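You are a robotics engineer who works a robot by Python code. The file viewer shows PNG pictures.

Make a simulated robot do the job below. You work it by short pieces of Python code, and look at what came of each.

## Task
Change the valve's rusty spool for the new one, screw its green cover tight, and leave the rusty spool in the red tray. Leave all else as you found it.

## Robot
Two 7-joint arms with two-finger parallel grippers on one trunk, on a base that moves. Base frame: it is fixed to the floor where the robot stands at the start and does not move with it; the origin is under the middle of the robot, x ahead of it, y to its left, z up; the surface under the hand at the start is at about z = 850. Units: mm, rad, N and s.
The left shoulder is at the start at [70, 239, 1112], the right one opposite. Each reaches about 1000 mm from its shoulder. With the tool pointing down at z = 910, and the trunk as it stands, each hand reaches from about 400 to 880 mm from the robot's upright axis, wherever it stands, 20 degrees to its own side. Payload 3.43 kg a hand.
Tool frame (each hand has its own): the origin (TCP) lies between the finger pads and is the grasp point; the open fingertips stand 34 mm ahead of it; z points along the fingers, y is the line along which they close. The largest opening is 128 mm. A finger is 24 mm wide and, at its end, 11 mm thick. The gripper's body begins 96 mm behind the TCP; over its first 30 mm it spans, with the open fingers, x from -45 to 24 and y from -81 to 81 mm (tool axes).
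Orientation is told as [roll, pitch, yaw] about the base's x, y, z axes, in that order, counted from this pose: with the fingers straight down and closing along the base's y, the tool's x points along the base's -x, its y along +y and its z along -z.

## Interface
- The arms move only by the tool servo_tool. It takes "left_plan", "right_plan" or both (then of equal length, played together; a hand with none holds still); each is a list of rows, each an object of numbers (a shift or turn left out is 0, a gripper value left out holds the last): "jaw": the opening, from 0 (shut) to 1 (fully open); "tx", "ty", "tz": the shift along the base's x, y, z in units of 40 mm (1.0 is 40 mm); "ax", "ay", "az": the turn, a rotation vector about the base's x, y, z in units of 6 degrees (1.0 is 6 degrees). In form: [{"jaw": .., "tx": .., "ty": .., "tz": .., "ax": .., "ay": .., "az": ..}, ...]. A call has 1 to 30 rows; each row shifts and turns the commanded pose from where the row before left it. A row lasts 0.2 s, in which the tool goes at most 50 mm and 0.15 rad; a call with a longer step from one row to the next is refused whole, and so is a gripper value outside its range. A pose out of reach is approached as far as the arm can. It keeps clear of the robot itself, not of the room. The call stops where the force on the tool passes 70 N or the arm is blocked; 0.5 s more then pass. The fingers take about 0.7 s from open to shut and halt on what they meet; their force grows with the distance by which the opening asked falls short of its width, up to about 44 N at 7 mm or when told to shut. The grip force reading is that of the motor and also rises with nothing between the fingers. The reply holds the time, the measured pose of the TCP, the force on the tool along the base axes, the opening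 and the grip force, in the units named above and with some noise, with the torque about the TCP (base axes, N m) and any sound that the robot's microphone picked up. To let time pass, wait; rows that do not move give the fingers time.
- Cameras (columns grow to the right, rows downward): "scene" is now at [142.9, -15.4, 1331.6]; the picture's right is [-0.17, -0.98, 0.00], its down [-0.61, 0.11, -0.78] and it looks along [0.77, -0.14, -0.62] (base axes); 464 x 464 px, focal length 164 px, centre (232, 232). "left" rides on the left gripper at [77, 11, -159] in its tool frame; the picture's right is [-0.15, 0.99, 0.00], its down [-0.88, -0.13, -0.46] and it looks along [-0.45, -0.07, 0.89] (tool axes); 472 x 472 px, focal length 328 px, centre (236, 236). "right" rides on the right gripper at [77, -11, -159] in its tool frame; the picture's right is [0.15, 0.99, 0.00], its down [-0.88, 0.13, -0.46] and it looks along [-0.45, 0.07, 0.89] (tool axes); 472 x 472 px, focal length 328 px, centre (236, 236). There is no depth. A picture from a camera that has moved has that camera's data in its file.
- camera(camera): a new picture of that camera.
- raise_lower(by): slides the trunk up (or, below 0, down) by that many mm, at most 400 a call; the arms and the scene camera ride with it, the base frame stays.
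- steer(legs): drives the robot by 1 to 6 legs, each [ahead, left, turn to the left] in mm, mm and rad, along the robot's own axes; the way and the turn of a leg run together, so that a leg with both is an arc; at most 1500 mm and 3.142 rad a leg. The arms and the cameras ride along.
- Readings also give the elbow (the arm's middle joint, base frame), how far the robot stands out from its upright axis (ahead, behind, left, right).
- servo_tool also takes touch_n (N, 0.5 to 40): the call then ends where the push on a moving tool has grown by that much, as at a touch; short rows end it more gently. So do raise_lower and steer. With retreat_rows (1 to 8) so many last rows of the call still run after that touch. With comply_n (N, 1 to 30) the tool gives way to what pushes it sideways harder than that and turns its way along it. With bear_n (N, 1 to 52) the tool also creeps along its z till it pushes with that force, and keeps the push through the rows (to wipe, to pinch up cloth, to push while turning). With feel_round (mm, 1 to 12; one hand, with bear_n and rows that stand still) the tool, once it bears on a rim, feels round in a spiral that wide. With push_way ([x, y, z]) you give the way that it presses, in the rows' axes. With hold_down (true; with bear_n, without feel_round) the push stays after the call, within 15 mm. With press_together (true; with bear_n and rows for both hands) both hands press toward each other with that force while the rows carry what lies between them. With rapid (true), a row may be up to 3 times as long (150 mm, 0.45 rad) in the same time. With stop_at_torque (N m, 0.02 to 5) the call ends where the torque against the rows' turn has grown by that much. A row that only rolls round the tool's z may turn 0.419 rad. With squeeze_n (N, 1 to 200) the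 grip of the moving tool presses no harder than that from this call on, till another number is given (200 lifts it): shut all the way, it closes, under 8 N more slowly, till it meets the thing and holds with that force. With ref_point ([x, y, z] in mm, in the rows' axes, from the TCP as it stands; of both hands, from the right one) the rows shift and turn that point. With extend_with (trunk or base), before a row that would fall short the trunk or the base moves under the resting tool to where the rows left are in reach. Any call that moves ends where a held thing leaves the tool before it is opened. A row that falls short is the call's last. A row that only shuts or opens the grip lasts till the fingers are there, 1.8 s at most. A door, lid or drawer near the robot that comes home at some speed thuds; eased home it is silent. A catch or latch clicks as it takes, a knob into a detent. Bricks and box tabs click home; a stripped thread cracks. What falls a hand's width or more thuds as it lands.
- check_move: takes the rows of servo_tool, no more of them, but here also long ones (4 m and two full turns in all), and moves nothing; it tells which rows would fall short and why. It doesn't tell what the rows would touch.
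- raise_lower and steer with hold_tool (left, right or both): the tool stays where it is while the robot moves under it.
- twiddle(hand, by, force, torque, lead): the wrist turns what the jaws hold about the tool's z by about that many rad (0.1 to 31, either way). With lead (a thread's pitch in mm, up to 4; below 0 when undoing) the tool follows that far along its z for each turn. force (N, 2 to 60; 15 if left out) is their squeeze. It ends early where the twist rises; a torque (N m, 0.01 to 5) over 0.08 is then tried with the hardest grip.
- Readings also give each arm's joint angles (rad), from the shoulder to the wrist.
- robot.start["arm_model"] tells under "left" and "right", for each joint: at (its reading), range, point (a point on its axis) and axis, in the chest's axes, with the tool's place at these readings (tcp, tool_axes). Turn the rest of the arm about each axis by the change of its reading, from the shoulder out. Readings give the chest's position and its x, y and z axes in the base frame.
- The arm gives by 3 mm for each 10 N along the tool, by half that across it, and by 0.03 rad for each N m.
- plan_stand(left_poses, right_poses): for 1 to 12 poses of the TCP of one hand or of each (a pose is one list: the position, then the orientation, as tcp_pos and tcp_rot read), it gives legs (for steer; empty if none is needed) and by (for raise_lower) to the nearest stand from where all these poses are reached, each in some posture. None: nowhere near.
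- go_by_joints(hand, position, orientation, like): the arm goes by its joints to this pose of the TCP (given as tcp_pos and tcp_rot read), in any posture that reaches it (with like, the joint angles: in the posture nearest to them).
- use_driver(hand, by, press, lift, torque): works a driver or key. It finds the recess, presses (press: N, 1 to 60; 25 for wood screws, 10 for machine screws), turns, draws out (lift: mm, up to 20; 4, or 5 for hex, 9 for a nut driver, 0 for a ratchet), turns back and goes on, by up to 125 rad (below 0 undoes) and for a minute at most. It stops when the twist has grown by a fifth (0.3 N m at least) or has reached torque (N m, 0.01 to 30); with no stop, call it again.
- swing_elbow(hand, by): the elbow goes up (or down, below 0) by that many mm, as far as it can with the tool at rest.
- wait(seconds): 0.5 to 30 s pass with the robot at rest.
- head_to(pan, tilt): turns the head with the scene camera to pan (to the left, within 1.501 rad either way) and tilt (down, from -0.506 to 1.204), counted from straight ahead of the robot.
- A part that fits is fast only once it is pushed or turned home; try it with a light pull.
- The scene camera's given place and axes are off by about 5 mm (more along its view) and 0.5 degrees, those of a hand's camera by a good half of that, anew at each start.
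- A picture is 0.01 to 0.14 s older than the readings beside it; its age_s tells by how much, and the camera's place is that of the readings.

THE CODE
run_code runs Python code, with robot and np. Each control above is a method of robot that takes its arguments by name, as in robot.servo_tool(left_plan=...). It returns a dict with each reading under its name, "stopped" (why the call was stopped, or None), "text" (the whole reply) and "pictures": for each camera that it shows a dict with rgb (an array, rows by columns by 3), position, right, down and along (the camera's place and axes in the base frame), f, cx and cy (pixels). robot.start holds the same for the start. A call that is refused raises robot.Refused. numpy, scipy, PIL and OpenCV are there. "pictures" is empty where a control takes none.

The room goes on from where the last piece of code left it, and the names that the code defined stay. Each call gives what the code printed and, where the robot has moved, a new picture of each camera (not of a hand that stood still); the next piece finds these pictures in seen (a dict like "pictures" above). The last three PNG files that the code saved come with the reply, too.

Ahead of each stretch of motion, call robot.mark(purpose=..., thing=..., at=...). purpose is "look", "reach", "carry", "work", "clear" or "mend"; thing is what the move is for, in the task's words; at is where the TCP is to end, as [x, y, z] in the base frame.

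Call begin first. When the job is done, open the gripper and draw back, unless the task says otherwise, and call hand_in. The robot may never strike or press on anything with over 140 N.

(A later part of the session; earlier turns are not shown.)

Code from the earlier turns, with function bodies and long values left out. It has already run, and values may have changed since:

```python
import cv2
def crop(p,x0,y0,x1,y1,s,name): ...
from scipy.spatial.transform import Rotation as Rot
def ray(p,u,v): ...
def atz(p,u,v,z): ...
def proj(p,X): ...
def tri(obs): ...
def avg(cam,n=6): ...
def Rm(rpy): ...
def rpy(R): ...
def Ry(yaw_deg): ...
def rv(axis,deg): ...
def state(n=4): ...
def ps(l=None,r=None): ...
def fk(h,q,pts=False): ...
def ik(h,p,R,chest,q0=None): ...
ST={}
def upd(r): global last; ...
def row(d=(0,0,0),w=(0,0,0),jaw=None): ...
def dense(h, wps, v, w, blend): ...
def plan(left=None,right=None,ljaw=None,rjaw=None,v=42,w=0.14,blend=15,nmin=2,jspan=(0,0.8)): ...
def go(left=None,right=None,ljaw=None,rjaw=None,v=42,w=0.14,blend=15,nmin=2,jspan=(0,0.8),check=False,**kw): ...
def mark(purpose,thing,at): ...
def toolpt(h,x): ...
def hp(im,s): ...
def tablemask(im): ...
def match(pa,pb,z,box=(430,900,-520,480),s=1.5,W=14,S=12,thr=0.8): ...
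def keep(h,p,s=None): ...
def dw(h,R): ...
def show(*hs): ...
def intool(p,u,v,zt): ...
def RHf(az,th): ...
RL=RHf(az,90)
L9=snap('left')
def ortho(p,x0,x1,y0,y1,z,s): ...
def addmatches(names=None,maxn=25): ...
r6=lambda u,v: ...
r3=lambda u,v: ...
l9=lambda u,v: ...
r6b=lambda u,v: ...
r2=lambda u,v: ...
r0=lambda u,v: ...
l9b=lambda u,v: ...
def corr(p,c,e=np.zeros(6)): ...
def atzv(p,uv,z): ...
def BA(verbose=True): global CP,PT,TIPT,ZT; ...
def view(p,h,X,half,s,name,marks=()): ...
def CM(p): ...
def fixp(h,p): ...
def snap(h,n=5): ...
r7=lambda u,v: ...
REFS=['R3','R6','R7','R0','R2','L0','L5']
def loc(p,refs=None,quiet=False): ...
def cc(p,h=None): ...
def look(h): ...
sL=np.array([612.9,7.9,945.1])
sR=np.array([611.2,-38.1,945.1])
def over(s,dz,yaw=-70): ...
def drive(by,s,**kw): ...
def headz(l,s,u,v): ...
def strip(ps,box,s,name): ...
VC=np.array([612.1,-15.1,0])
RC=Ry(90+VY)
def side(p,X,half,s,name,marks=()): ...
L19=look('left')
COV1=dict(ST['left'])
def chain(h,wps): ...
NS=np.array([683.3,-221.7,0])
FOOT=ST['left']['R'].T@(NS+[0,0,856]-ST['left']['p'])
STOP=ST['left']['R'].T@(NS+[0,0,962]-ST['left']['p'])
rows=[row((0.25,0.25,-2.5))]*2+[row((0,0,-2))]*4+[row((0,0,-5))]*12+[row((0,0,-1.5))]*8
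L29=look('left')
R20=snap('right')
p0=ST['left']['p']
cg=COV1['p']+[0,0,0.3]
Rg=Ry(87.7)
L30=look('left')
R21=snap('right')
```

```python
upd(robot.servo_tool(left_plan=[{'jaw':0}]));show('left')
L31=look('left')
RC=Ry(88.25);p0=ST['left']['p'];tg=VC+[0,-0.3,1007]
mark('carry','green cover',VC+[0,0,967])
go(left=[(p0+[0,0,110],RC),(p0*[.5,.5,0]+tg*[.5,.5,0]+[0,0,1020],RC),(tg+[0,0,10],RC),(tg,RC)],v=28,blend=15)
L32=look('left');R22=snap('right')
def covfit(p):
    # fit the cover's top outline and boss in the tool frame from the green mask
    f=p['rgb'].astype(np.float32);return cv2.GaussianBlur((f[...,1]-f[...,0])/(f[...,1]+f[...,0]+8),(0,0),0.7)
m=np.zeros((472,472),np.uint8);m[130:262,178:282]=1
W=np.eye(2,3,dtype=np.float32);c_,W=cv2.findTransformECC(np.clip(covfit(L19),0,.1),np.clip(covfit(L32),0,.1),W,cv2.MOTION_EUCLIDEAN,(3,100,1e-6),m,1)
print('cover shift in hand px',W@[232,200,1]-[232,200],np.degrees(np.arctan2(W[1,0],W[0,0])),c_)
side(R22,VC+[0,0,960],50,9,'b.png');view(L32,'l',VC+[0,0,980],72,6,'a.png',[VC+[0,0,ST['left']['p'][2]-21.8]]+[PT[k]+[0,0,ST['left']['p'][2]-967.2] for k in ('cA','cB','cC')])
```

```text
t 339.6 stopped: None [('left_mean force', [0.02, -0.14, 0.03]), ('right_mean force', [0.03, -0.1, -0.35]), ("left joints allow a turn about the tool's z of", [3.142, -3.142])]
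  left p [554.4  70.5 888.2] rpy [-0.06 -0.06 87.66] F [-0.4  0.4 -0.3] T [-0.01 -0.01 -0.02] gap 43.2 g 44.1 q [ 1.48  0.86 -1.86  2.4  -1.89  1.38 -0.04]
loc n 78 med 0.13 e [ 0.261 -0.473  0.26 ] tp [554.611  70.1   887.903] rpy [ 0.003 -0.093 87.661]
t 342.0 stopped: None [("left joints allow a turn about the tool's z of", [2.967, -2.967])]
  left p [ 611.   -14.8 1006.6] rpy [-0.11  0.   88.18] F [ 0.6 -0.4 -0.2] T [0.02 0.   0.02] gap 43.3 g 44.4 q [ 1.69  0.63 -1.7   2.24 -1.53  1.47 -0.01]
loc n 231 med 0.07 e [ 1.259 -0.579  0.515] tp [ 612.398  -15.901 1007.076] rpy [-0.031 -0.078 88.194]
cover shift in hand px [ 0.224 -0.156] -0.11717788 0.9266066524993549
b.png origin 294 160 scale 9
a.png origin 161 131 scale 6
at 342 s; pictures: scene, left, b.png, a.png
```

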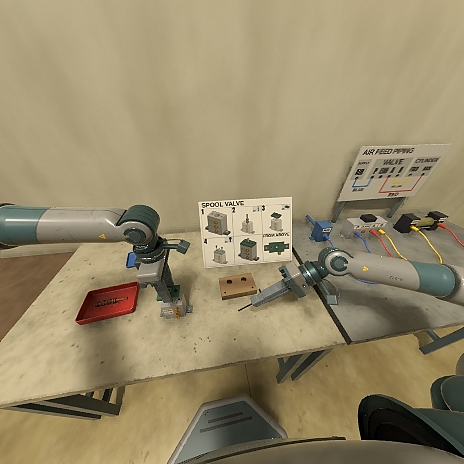

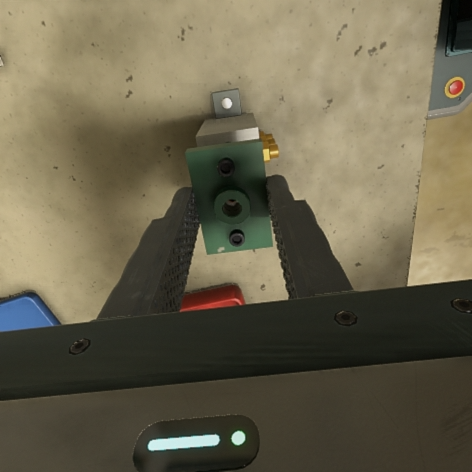

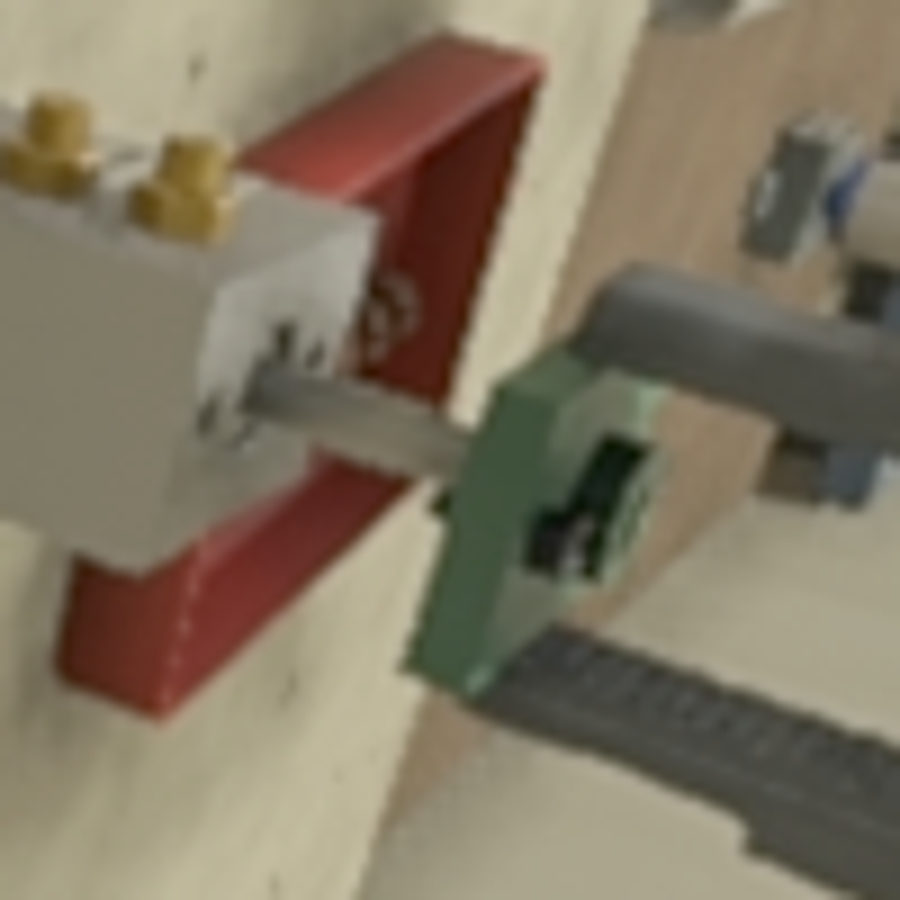

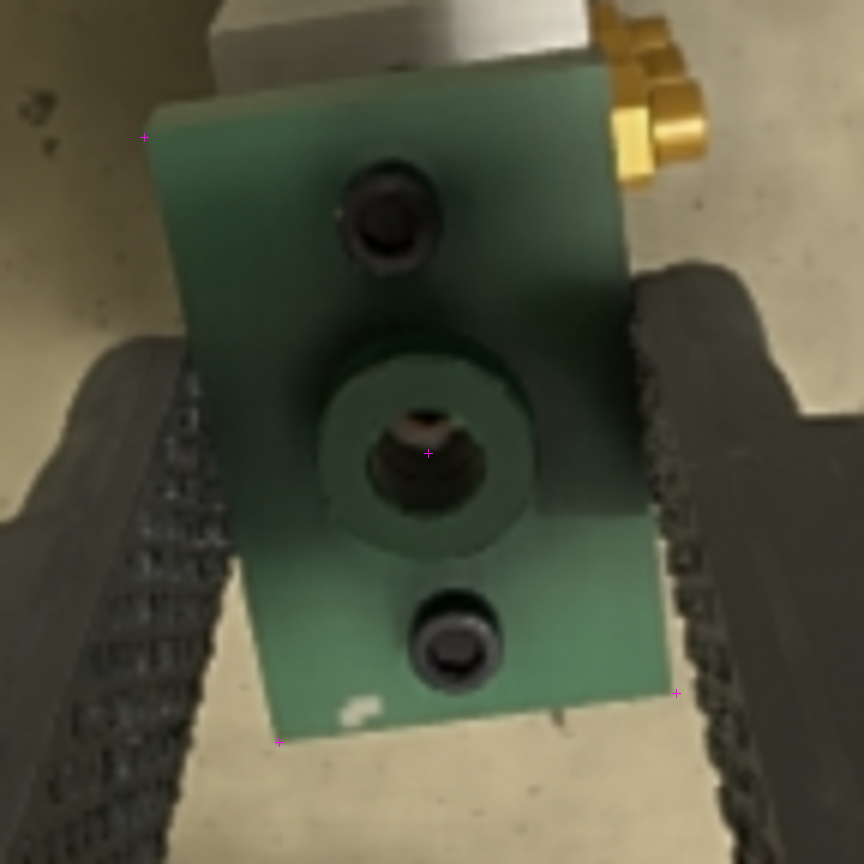

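```python
rows=[row((-0.35,0.35,-2))]+[row((0,0,-2))]*3+[row((0,0,-4.4))]*6+[row((0,0,-1.3))]*9
upd(robot.servo_tool(left_plan=rows,touch_n=6));show('left')
L33=look('left');R23=snap('right')
side(R23,VC+[0,0,939],45,10,'b.png',[sL+[0,0,4],sR+[0,0,4]]);view(L33,'l',VC+[0,0,939],72,6,'a.png',[PT['cA'],PT['cB'],PT['cC'],sL+[0,0,4],sR+[0,0,4],PT['stem']])
```

```text
t 345.9 stopped: stopped in row 17 (left hand): the force on the tool changed by as much as was asked; the commanded pose now lies on the row's line, as far along as the tool got [("left joints allow a turn about the tool's z of", [2.967, -2.967])]
  left p [612.4 -14.5 968.1] rpy [-0.11 -0.11 88.18] F [ 0.4 -0.4  0.8] T [ 0.04 -0.04  0.01] gap 43.3 g 43.5 q [ 1.64  0.63 -1.75  2.23 -1.62  1.43  0.  ]
loc n 208 med 0.07 e [-0.077 -1.187  0.105] tp [612.584 -15.772 967.668] rpy [-0.053 -0.166 88.165]
b.png origin 284 160 scale 10
a.png origin 161 130 scale 6
at 346 s; pictures: scene, left, b.png, a.png
```

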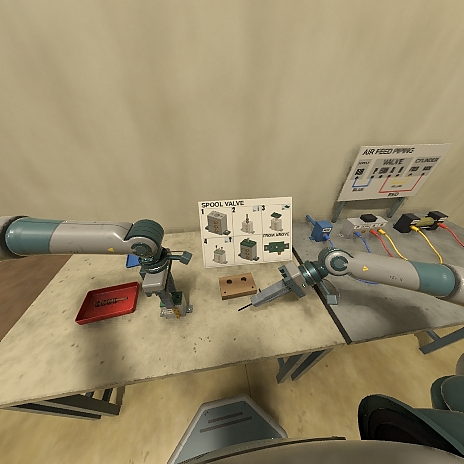

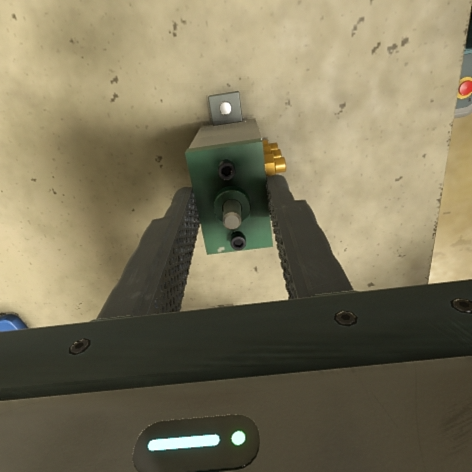

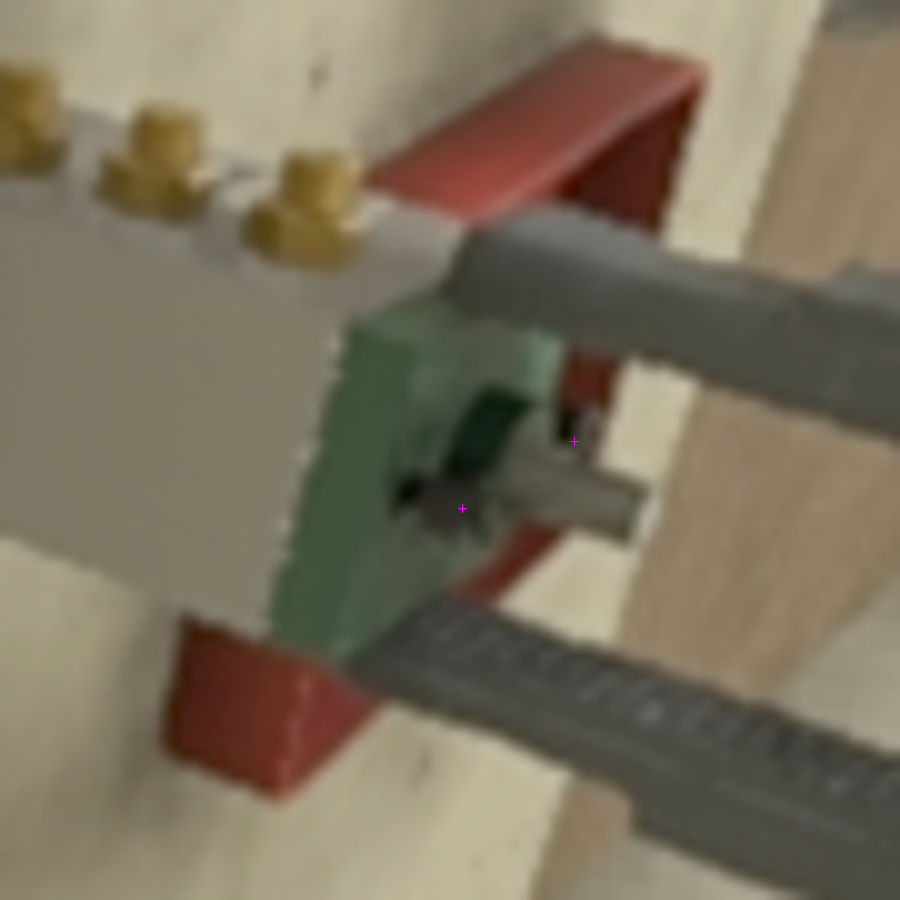

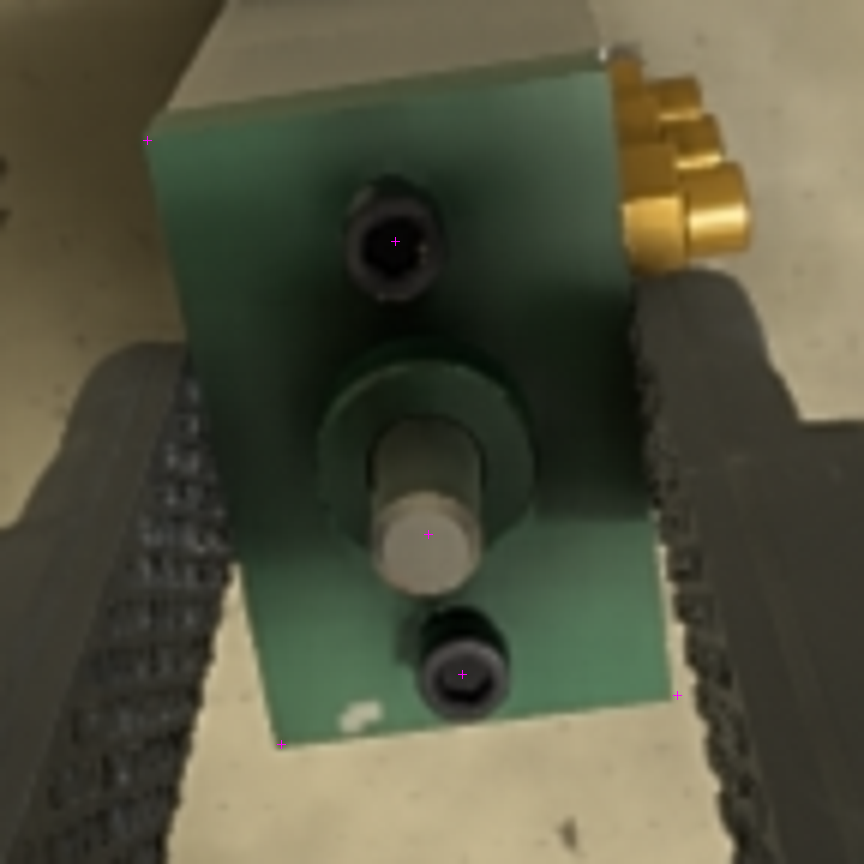

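```python
l0=ST['left']['p'];LW=np.array([586.2,134.8,1040.5])
mark('clear','green cover',LW)
upd(robot.servo_tool(left_plan=[row(jaw=60)]))
Rd=Ry(10);tg=sR+[0,0,10]-Rd@TIPT;p0=ST['right']['p']
a=dict(left=[(l0+[0,10,40],RC),(LW,RL)],right=[([590,-150,1050],Rot.from_rotvec(0.7*dw('right',Rd)).as_matrix()@ST['right']['R']),(tg+[0,-3,22],Rd),(tg,Rd)])
pl=plan(**a)
# the right hand starts a little later than the left
pl['right_plan']=[row()]*4+pl['right_plan'];pl['left_plan']+=[row()]*4
t=robot.check_move(**pl)['text'];print(len(pl['left_plan']),t)
if 'every row' in t:
    mark('reach','right cover screw',tg);upd(robot.servo_tool(**pl));show()
    R24=look('right');L34=loc(snap('left'),refs=REFS+['L9']);print(toolpt('right',TIPT)-sR)
    view(R24,'r',sR,45,10,'a.png',[sR+[0,0,4],toolpt('right',TIPT)]);view(L34,'l',sR,45,10,'b.png',[sR+[0,0,4],sL+[0,0,4],toolpt('right',TIPT)])
```

```text
19 every row is in reach
t 351.6 stopped: None [("left joints allow a turn about the tool's z of", [0.524, -5.411]), ("right joints allow a turn about the tool's z of", [4.538, -1.396])]
  left p [ 586.4  135.9 1040.7] rpy [-93.79  89.67  16.56] F [ 0.7  0.1 -0.2] T [ 0.03 -0.02 -0.01] gap 60.2 g 0.1 q [ 0.92  1.54 -1.52  2.15  0.31  0.69 -2.39]
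  right p [ 611.1  -41.4 1044.7] rpy [-0.06 -0.11 10.08] F [-1.  -0.1 -1. ] T [ 0.    0.   -0.02] gap 4.3 g 44.0 q [ 1.59  0.05 -1.46  1.85 -1.53  1.67 -1.52]
loc n 363 med 0.07 e [-0.895  0.159 -0.119] tp [ 610.939  -40.408 1044.857] rpy [-0.12  -0.208 10.087]
loc n 165 med 0.17 e [-0.011 -0.813  1.109] tp [ 586.876  134.732 1041.786] rpy [-79.654  89.703  30.621]
[ 0.    -2.569  9.305]
a.png origin 194 132 scale 10
b.png origin 234 185 scale 10
at 352 s; pictures: scene, right, left, a.png, b.png
```

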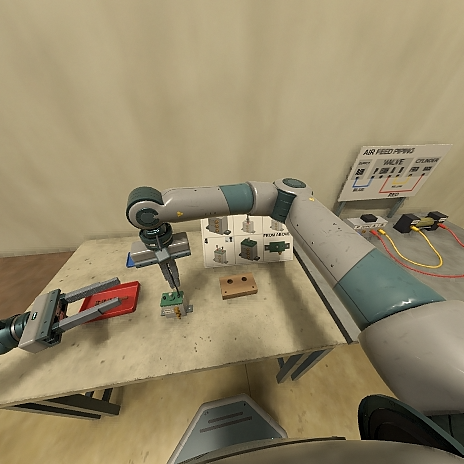

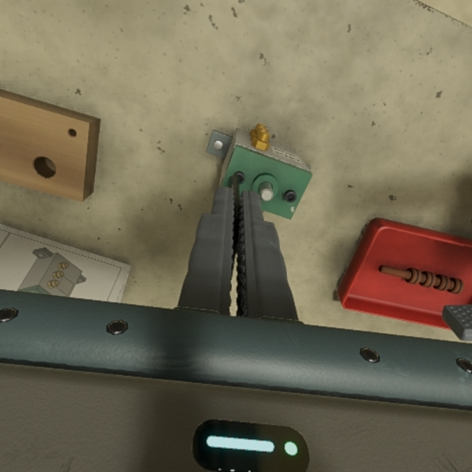

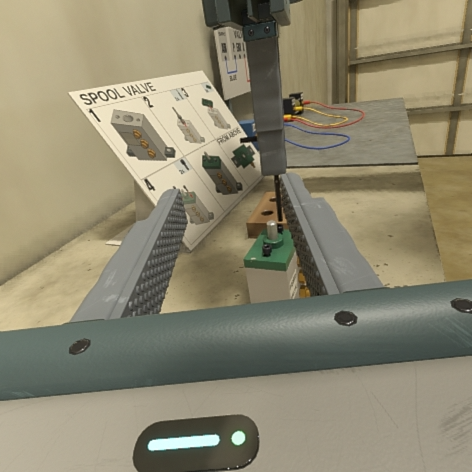

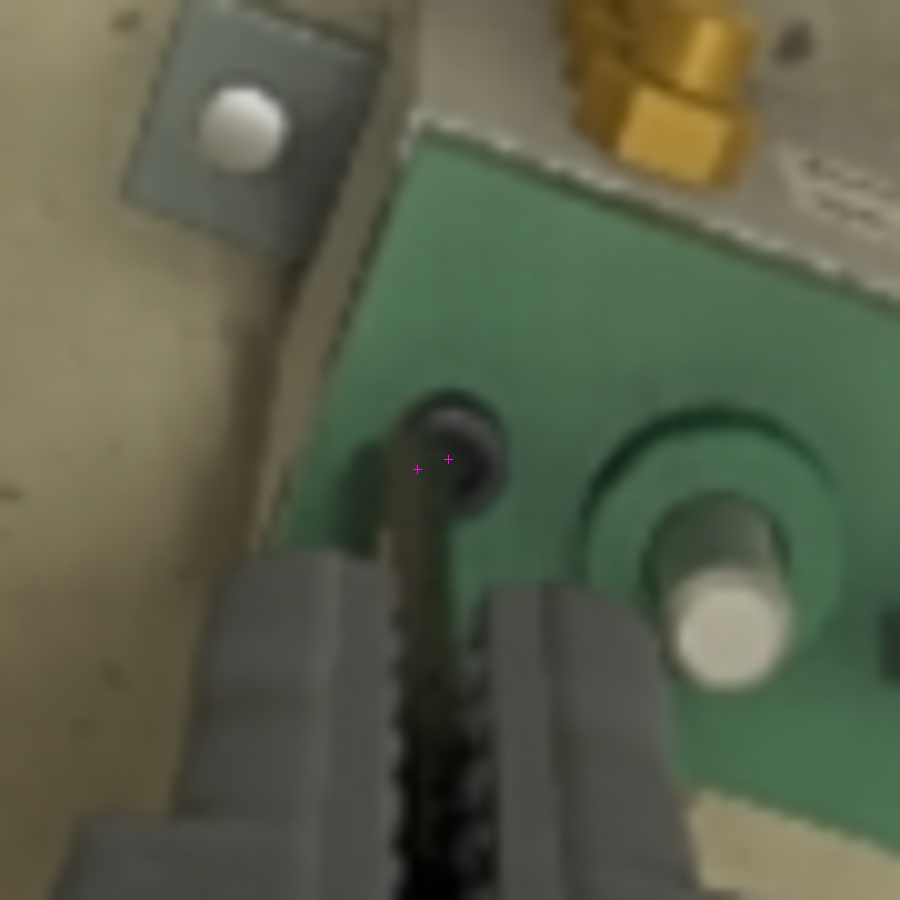

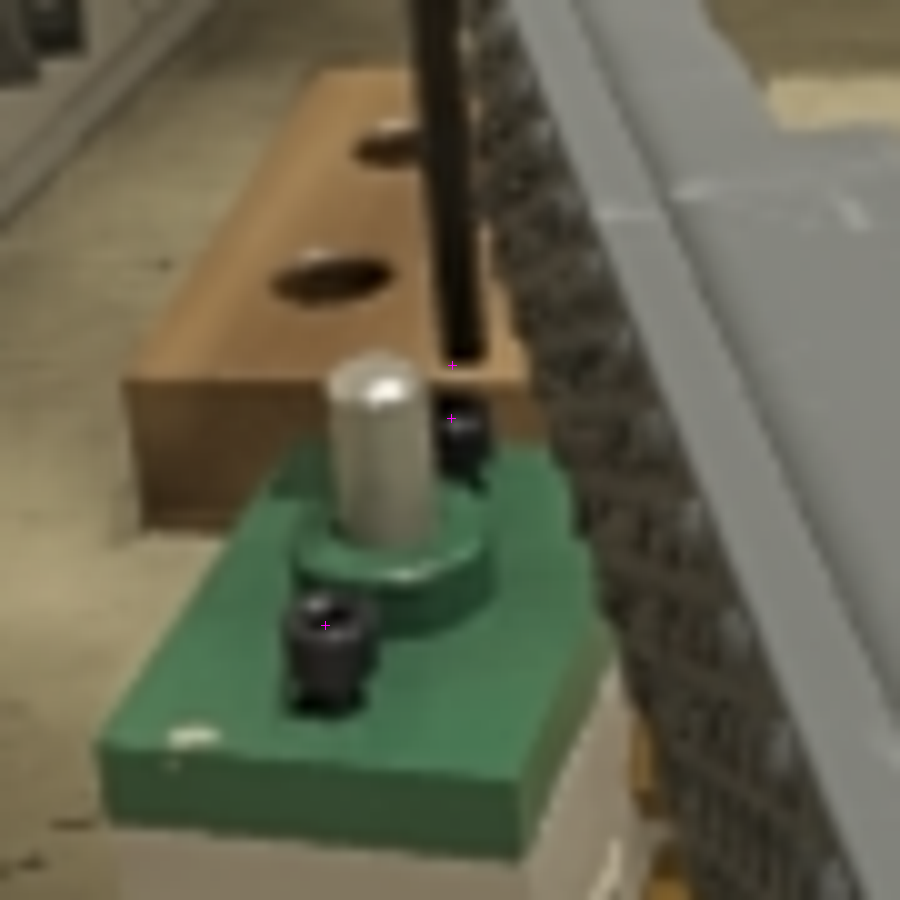

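```python
TIPT=np.array([1.3,-0.1,90.3])
mark('work','right cover screw',ST['right']['p']+[1.2,2.8,0])
upd(robot.servo_tool(right_plan=[row((1.2,2.9,0))]))
R25,L35=drive(20,sR)
strip([L9,L34,L35],(267,212,291,242),15,'c.png')
```

```text
t 408.8 stopped: None [('turned', 10.175)]
  right p [ 611.6  -36.7 1041.9] rpy [  0.69  -1.09 154.81] F [-0.3  0.9 -0.5] T [-0.01  0.01  0.  ] gap 4.3 g 44.3 q [ 1.58  0.05 -1.45  1.83 -1.52  1.68  2.22]
['turned: 10.175']
loc n 275 med 0.06 e [ 0.879 -1.793 -0.645] tp [ 611.769  -37.358 1041.678] rpy [  0.605  -1.066 154.786]
tip [611.061 -37.969 951.374]
a.png origin 191 130 scale 8
b.png origin 235 184 scale 10
at 409 s; pictures: scene, right, a.png, b.png, c.png
```

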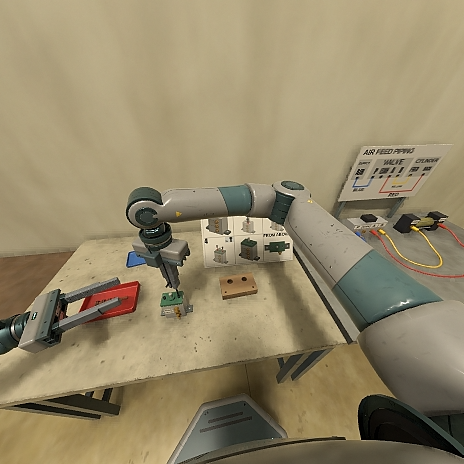

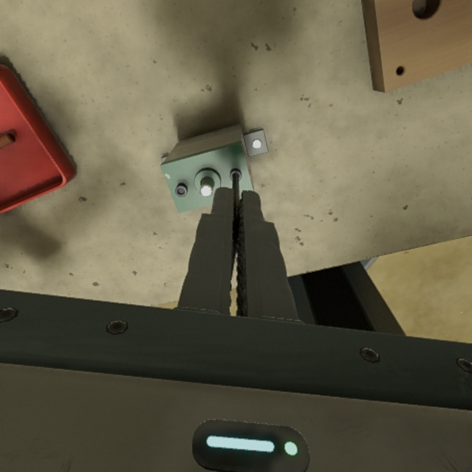

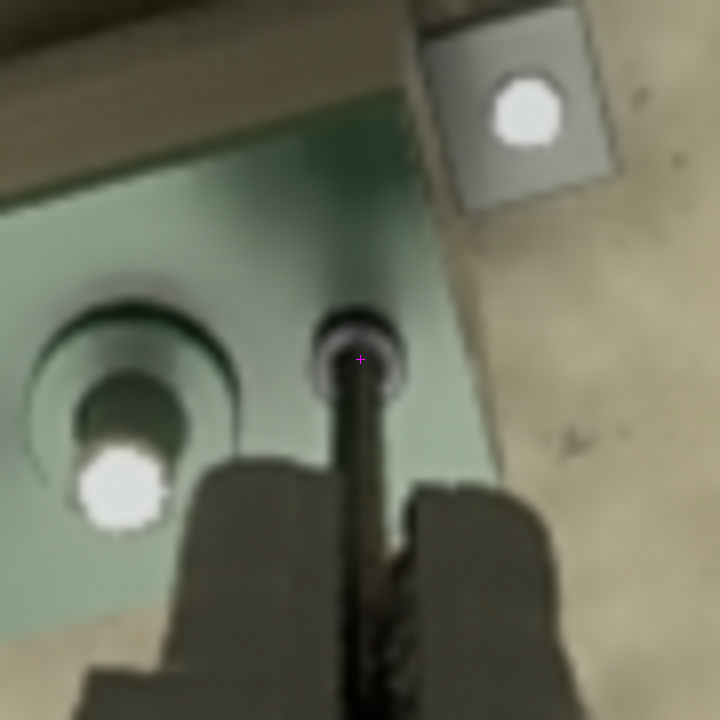

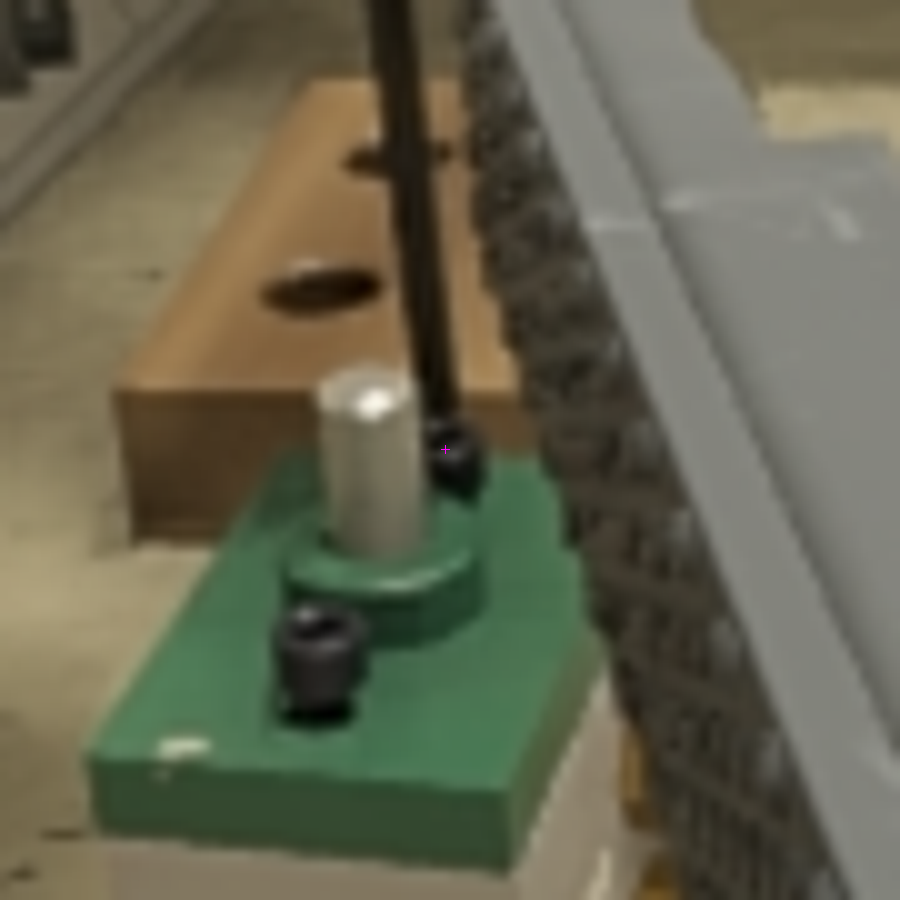

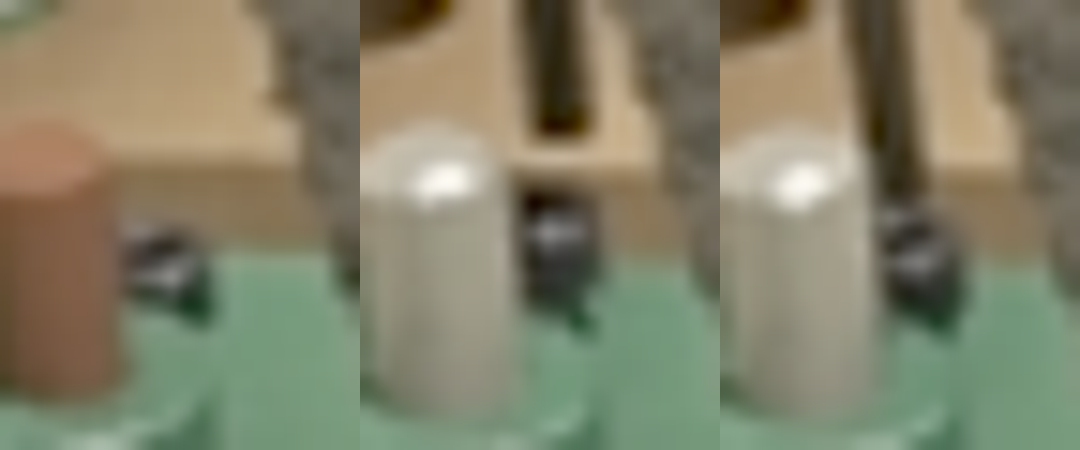

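```python
p0=ST['right']['p'];Rd=Ry(-40);tg=sL+[0,0,10]-Rd@TIPT
mark('reach','left cover screw',tg)
go(right=[([p0[0],p0[1],1067],Ry(-160)),([tg[0],tg[1],1067],Ry(-80)),(tg,Rd)],v=14,w=0.147,blend=10)
R26=look('right');print(toolpt('right',TIPT)-sL);L36=snap('left')
def lside(p,X,half,s,name,marks=()):
    q=dict(L34);q['rgb']=(255*(p['rgb']/255.)**0.7).astype(np.uint8);view(q,'l',X,half,s,name,marks)
view(R26,'r',sL,45,10,'a.png',[sL+[0,0,4],toolpt('right',TIPT)]);lside(L36,sL,45,10,'b.png',[sL+[0,0,4],toolpt('right',TIPT)])
```

```text
t 413.7 stopped: None [("right joints allow a turn about the tool's z of", [3.665, -2.269])]
  right p [ 613.9    7.5 1043.7] rpy [ -0.52   0.23 -40.28] F [-0.3 -0.2  0.3] T [-0.02 -0.01 -0.01] gap 4.3 g 43.9 q [ 1.59 -0.05 -1.46  1.72 -1.53  1.68 -0.66]
loc n 286 med 0.05 e [ 0.063 -0.284  0.756] tp [ 613.209    7.004 1044.5  ] rpy [ -0.457   0.109 -40.286]
[-1.344 -0.57   9.106]
a.png origin 193 130 scale 10
b.png origin 222 206 scale 10
at 414 s; pictures: scene, right, a.png, b.png
```

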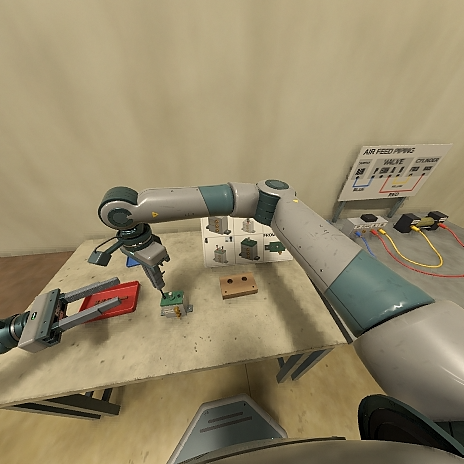

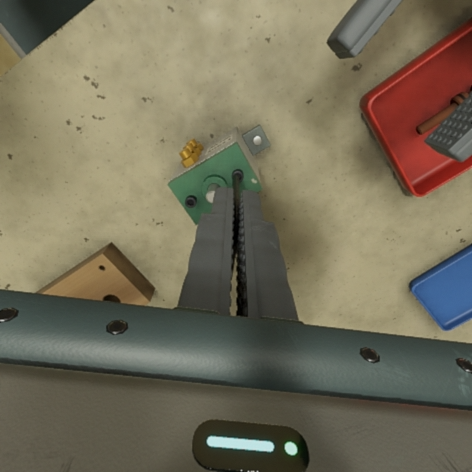

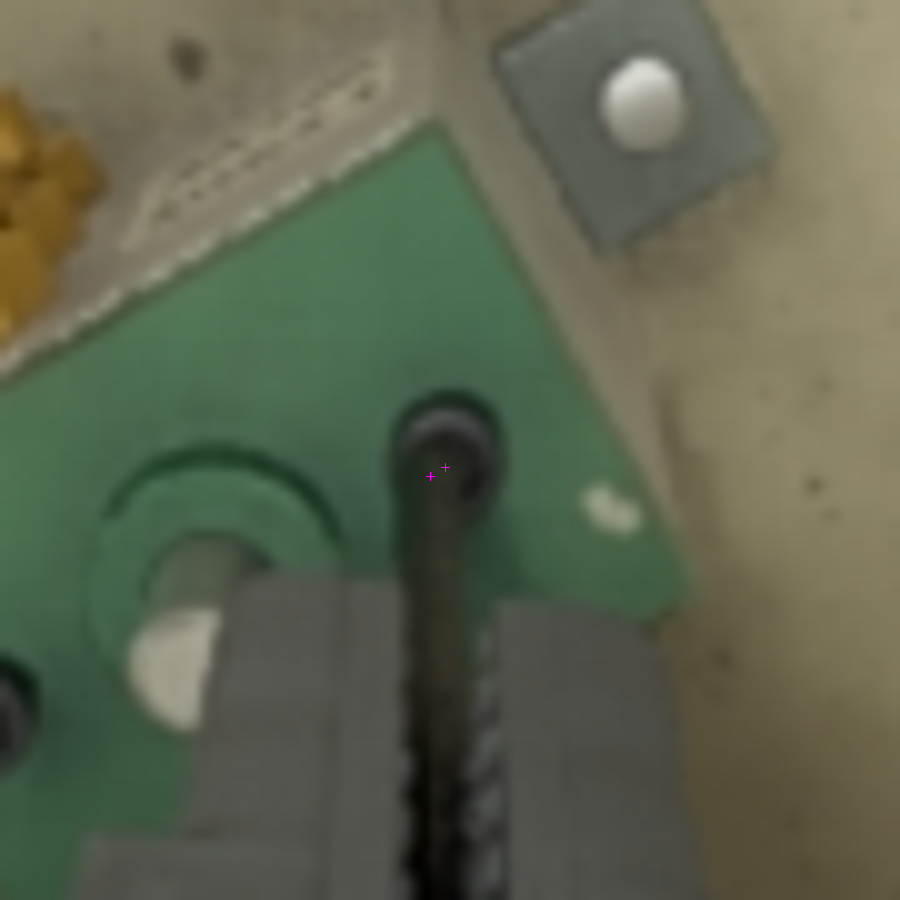

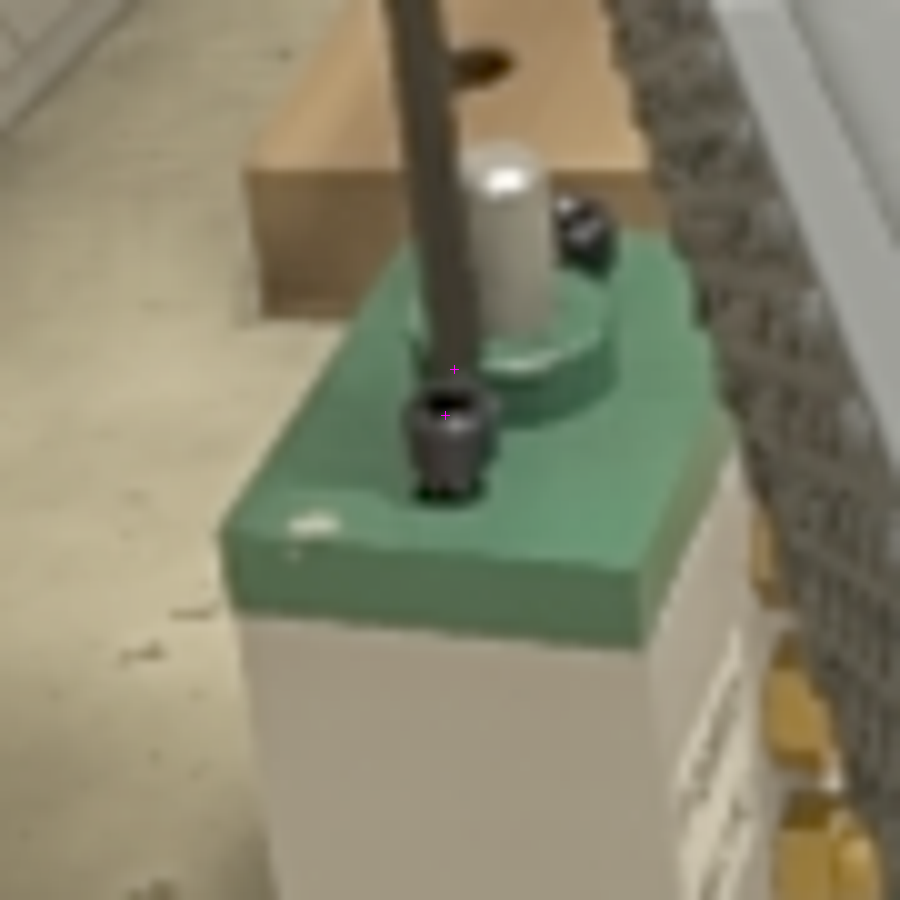

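```python
mark('work','left cover screw',ST['right']['p'])
R27,L37=drive(32,sL)
strip([L9,L36,L37],(255,232,279,262),15,'c.png')
```

```text
t 476.2 stopped: None [('turned', 14.783)]
  right p [ 613.9    7.3 1043.4] rpy [  0.46  -1.38 161.12] F [-0.5  0.4 -0.3] T [-0.02  0.01  0.  ] gap 4.3 g 43.8 q [ 1.62 -0.05 -1.49  1.7  -1.49  1.63  2.09]
['turned: 14.783']
loc n 257 med 0.06 e [ 0.677 -0.931 -0.924] tp [ 613.465    7.467 1042.661] rpy [  0.438  -1.403 161.072]
tip [612.412   7.204 952.358]
a.png origin 190 129 scale 8
b.png origin 222 205 scale 10
at 476 s; pictures: scene, right, a.png, b.png, c.png
```

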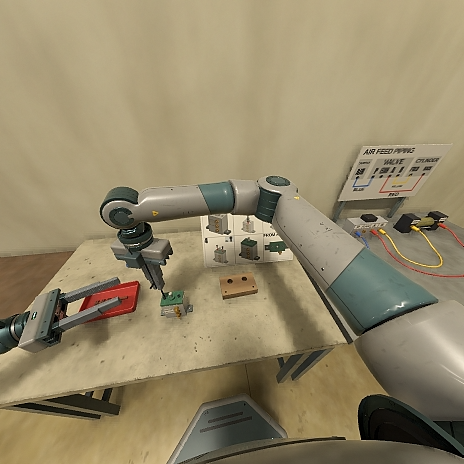

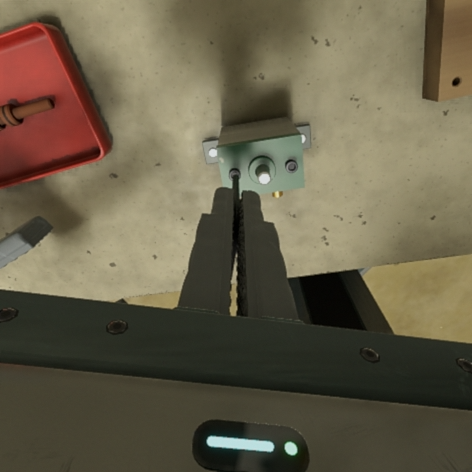

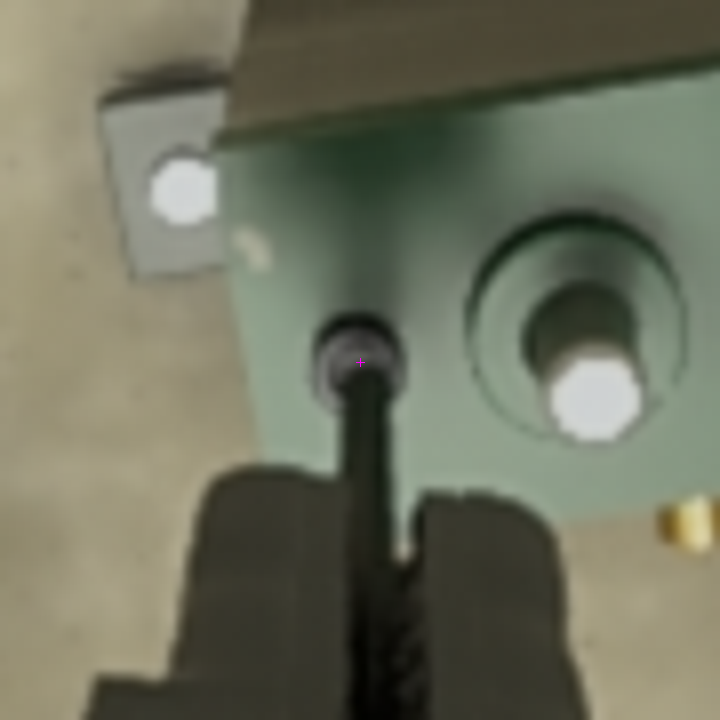

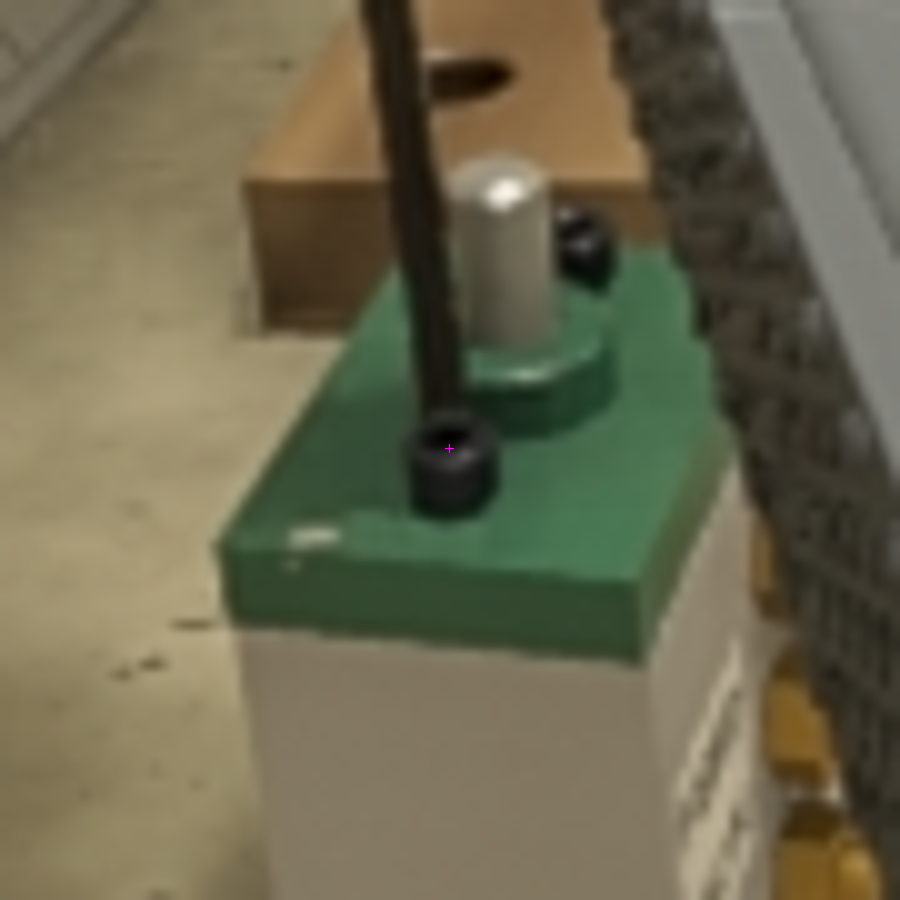

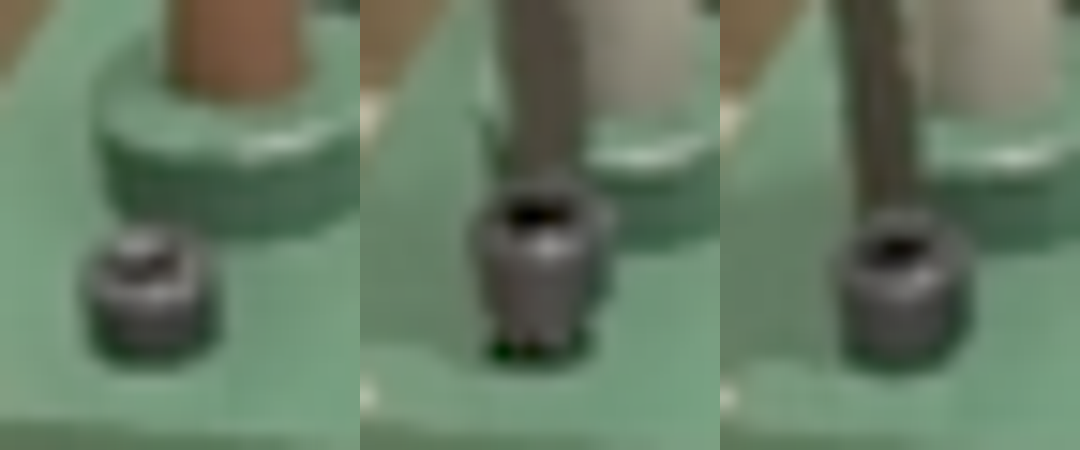

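```python
over(sL,7.3,yaw=175)
R28,L38=drive(20,sL)
strip([L9,L37,L38],(255,232,279,262),15,'c.png')
```

```text
t 477.5 stopped: None [("right joints allow a turn about the tool's z of", [1.571, -4.712])]
  right p [ 610.7    8.9 1043.7] rpy [  0.11   0.11 175.15] F [-0.3  0.1 -0.1] T [0.01 0.   0.02] gap 4.3 g 44.1 q [ 1.67 -0.05 -1.54  1.72 -1.48  1.58  1.86]
t 523.9 stopped: the twist has grown [('turned', 8.971)]
  right p [ 613.7    8.4 1032.5] rpy [  -0.29   -1.55 -118.54] F [-0.7 -0.5  1.2] T [-0.08  0.1   0.03] gap 4.3 g 44.1 q [ 1.6  -0.06 -1.5   1.7  -1.52  1.66  0.69]
['turned: 8.971', 'stopped: the twist has grown']
loc n 279 med 0.08 e [ 0.423 -0.995 -0.251] tp [ 613.678    7.985 1032.693] rpy [  -0.388   -1.625 -118.658]
tip [612.448   7.22  942.395]
a.png origin 191 133 scale 8
b.png origin 222 204 scale 10
at 524 s; pictures: scene, right, a.png, b.png, c.png
```

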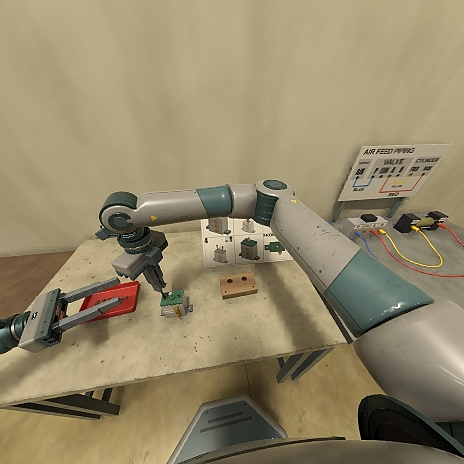

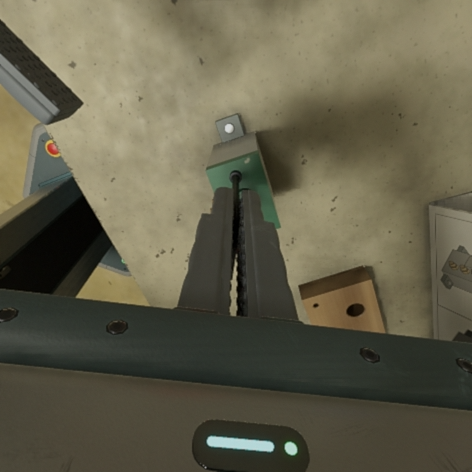

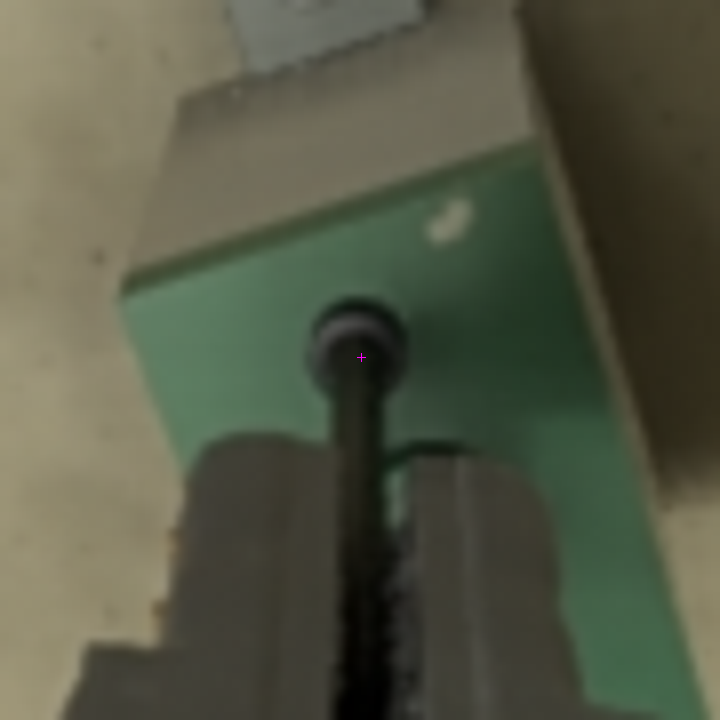

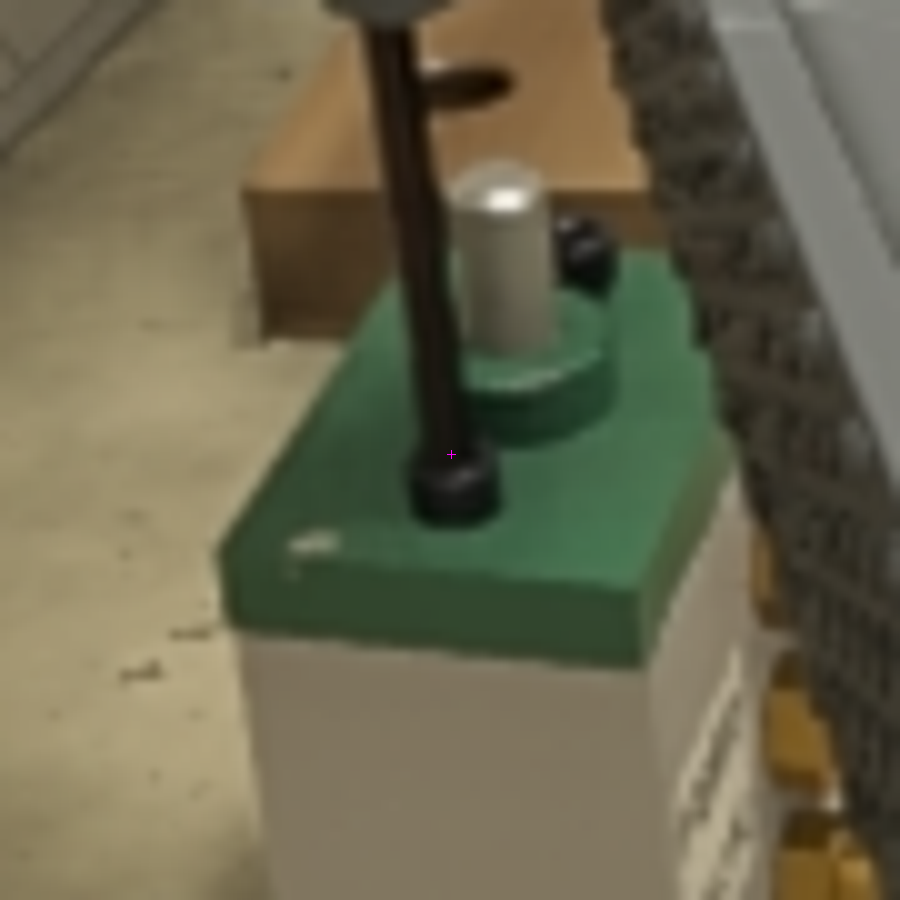

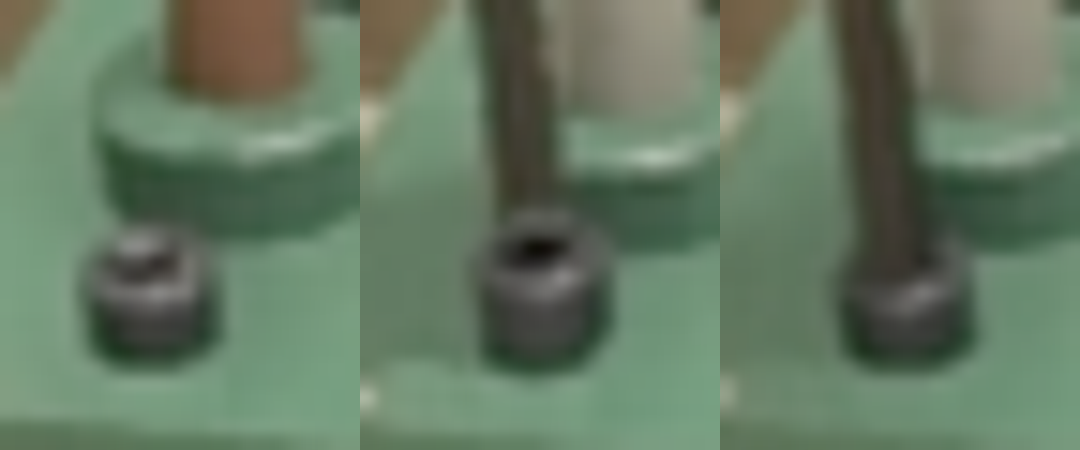

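```python
def snug(s,deg,step,tq,press=0):
    n=int(round(deg/step));rp=s*[1,1,0]+[0,0,943]-ST['right']['p'];y0=rpy(ST['right']['R'])[2]
    rows=[row((0,0,-press/2 if i<2 else 0),(0,0,-np.radians(step))) for i in range(n)]
    r=upd(robot.servo_tool(right_plan=rows,ref_point=[float(x) for x in ST['right']['R']@TIPT],stop_at_torque=tq));show('right')
    print('turned deg',np.degrees(rpy(ST['right']['R'])[2]-y0).round(1),[l for l in r['text'].split('\n') if 'sound' in l or 'heard' in l])
snug(sL,45,1.5,0.6,press=2)
```

```text
t 529.5 stopped: stopped in row 22 (right hand): the torque grew by the amount asked; the commanded pose is now the measured one [("right joints allow a turn about the tool's z of", [1.745, -4.014])]
  right p [ 613.2    7.6 1033.9] rpy [  -0.52   -1.09 -145.93] F [-0.3 -1.2  0.3] T [-0.03 -0.01  0.25] gap 4.4 g 43.9 q [ 1.6  -0.05 -1.5   1.71 -1.52  1.64  1.17]
turned deg -27.3 []
at 530 s; pictures: scene, right
```

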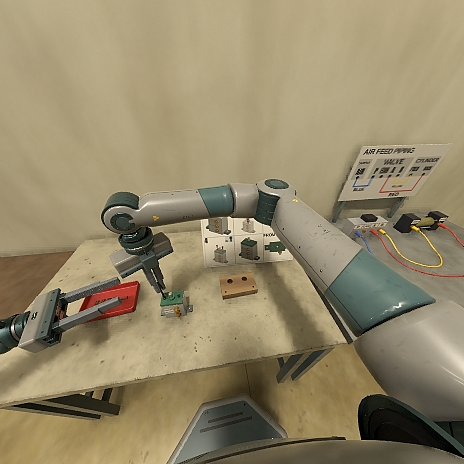

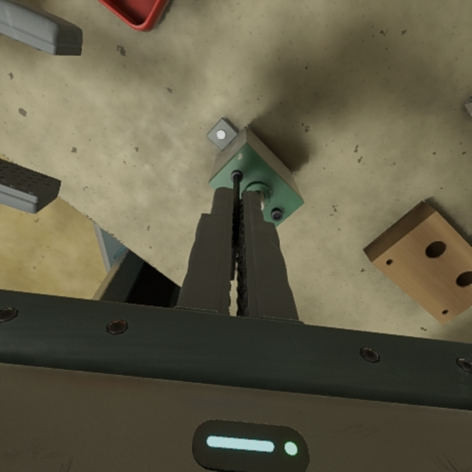

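```python
snug(sL,9,1.5,0.9,press=2)
```

```text
t 531.5 stopped: None [("right joints allow a turn about the tool's z of", [1.571, -4.189])]
  right p [ 613.     7.5 1033.8] rpy [  -1.15   -1.32 -154.07] F [-1.5 -0.6  3.6] T [0.1  0.14 0.67] gap 5.3 g 43.4 q [ 1.6  -0.05 -1.5   1.71 -1.51  1.62  1.31]
turned deg -8.1 []
at 531 s; pictures: scene, right
```

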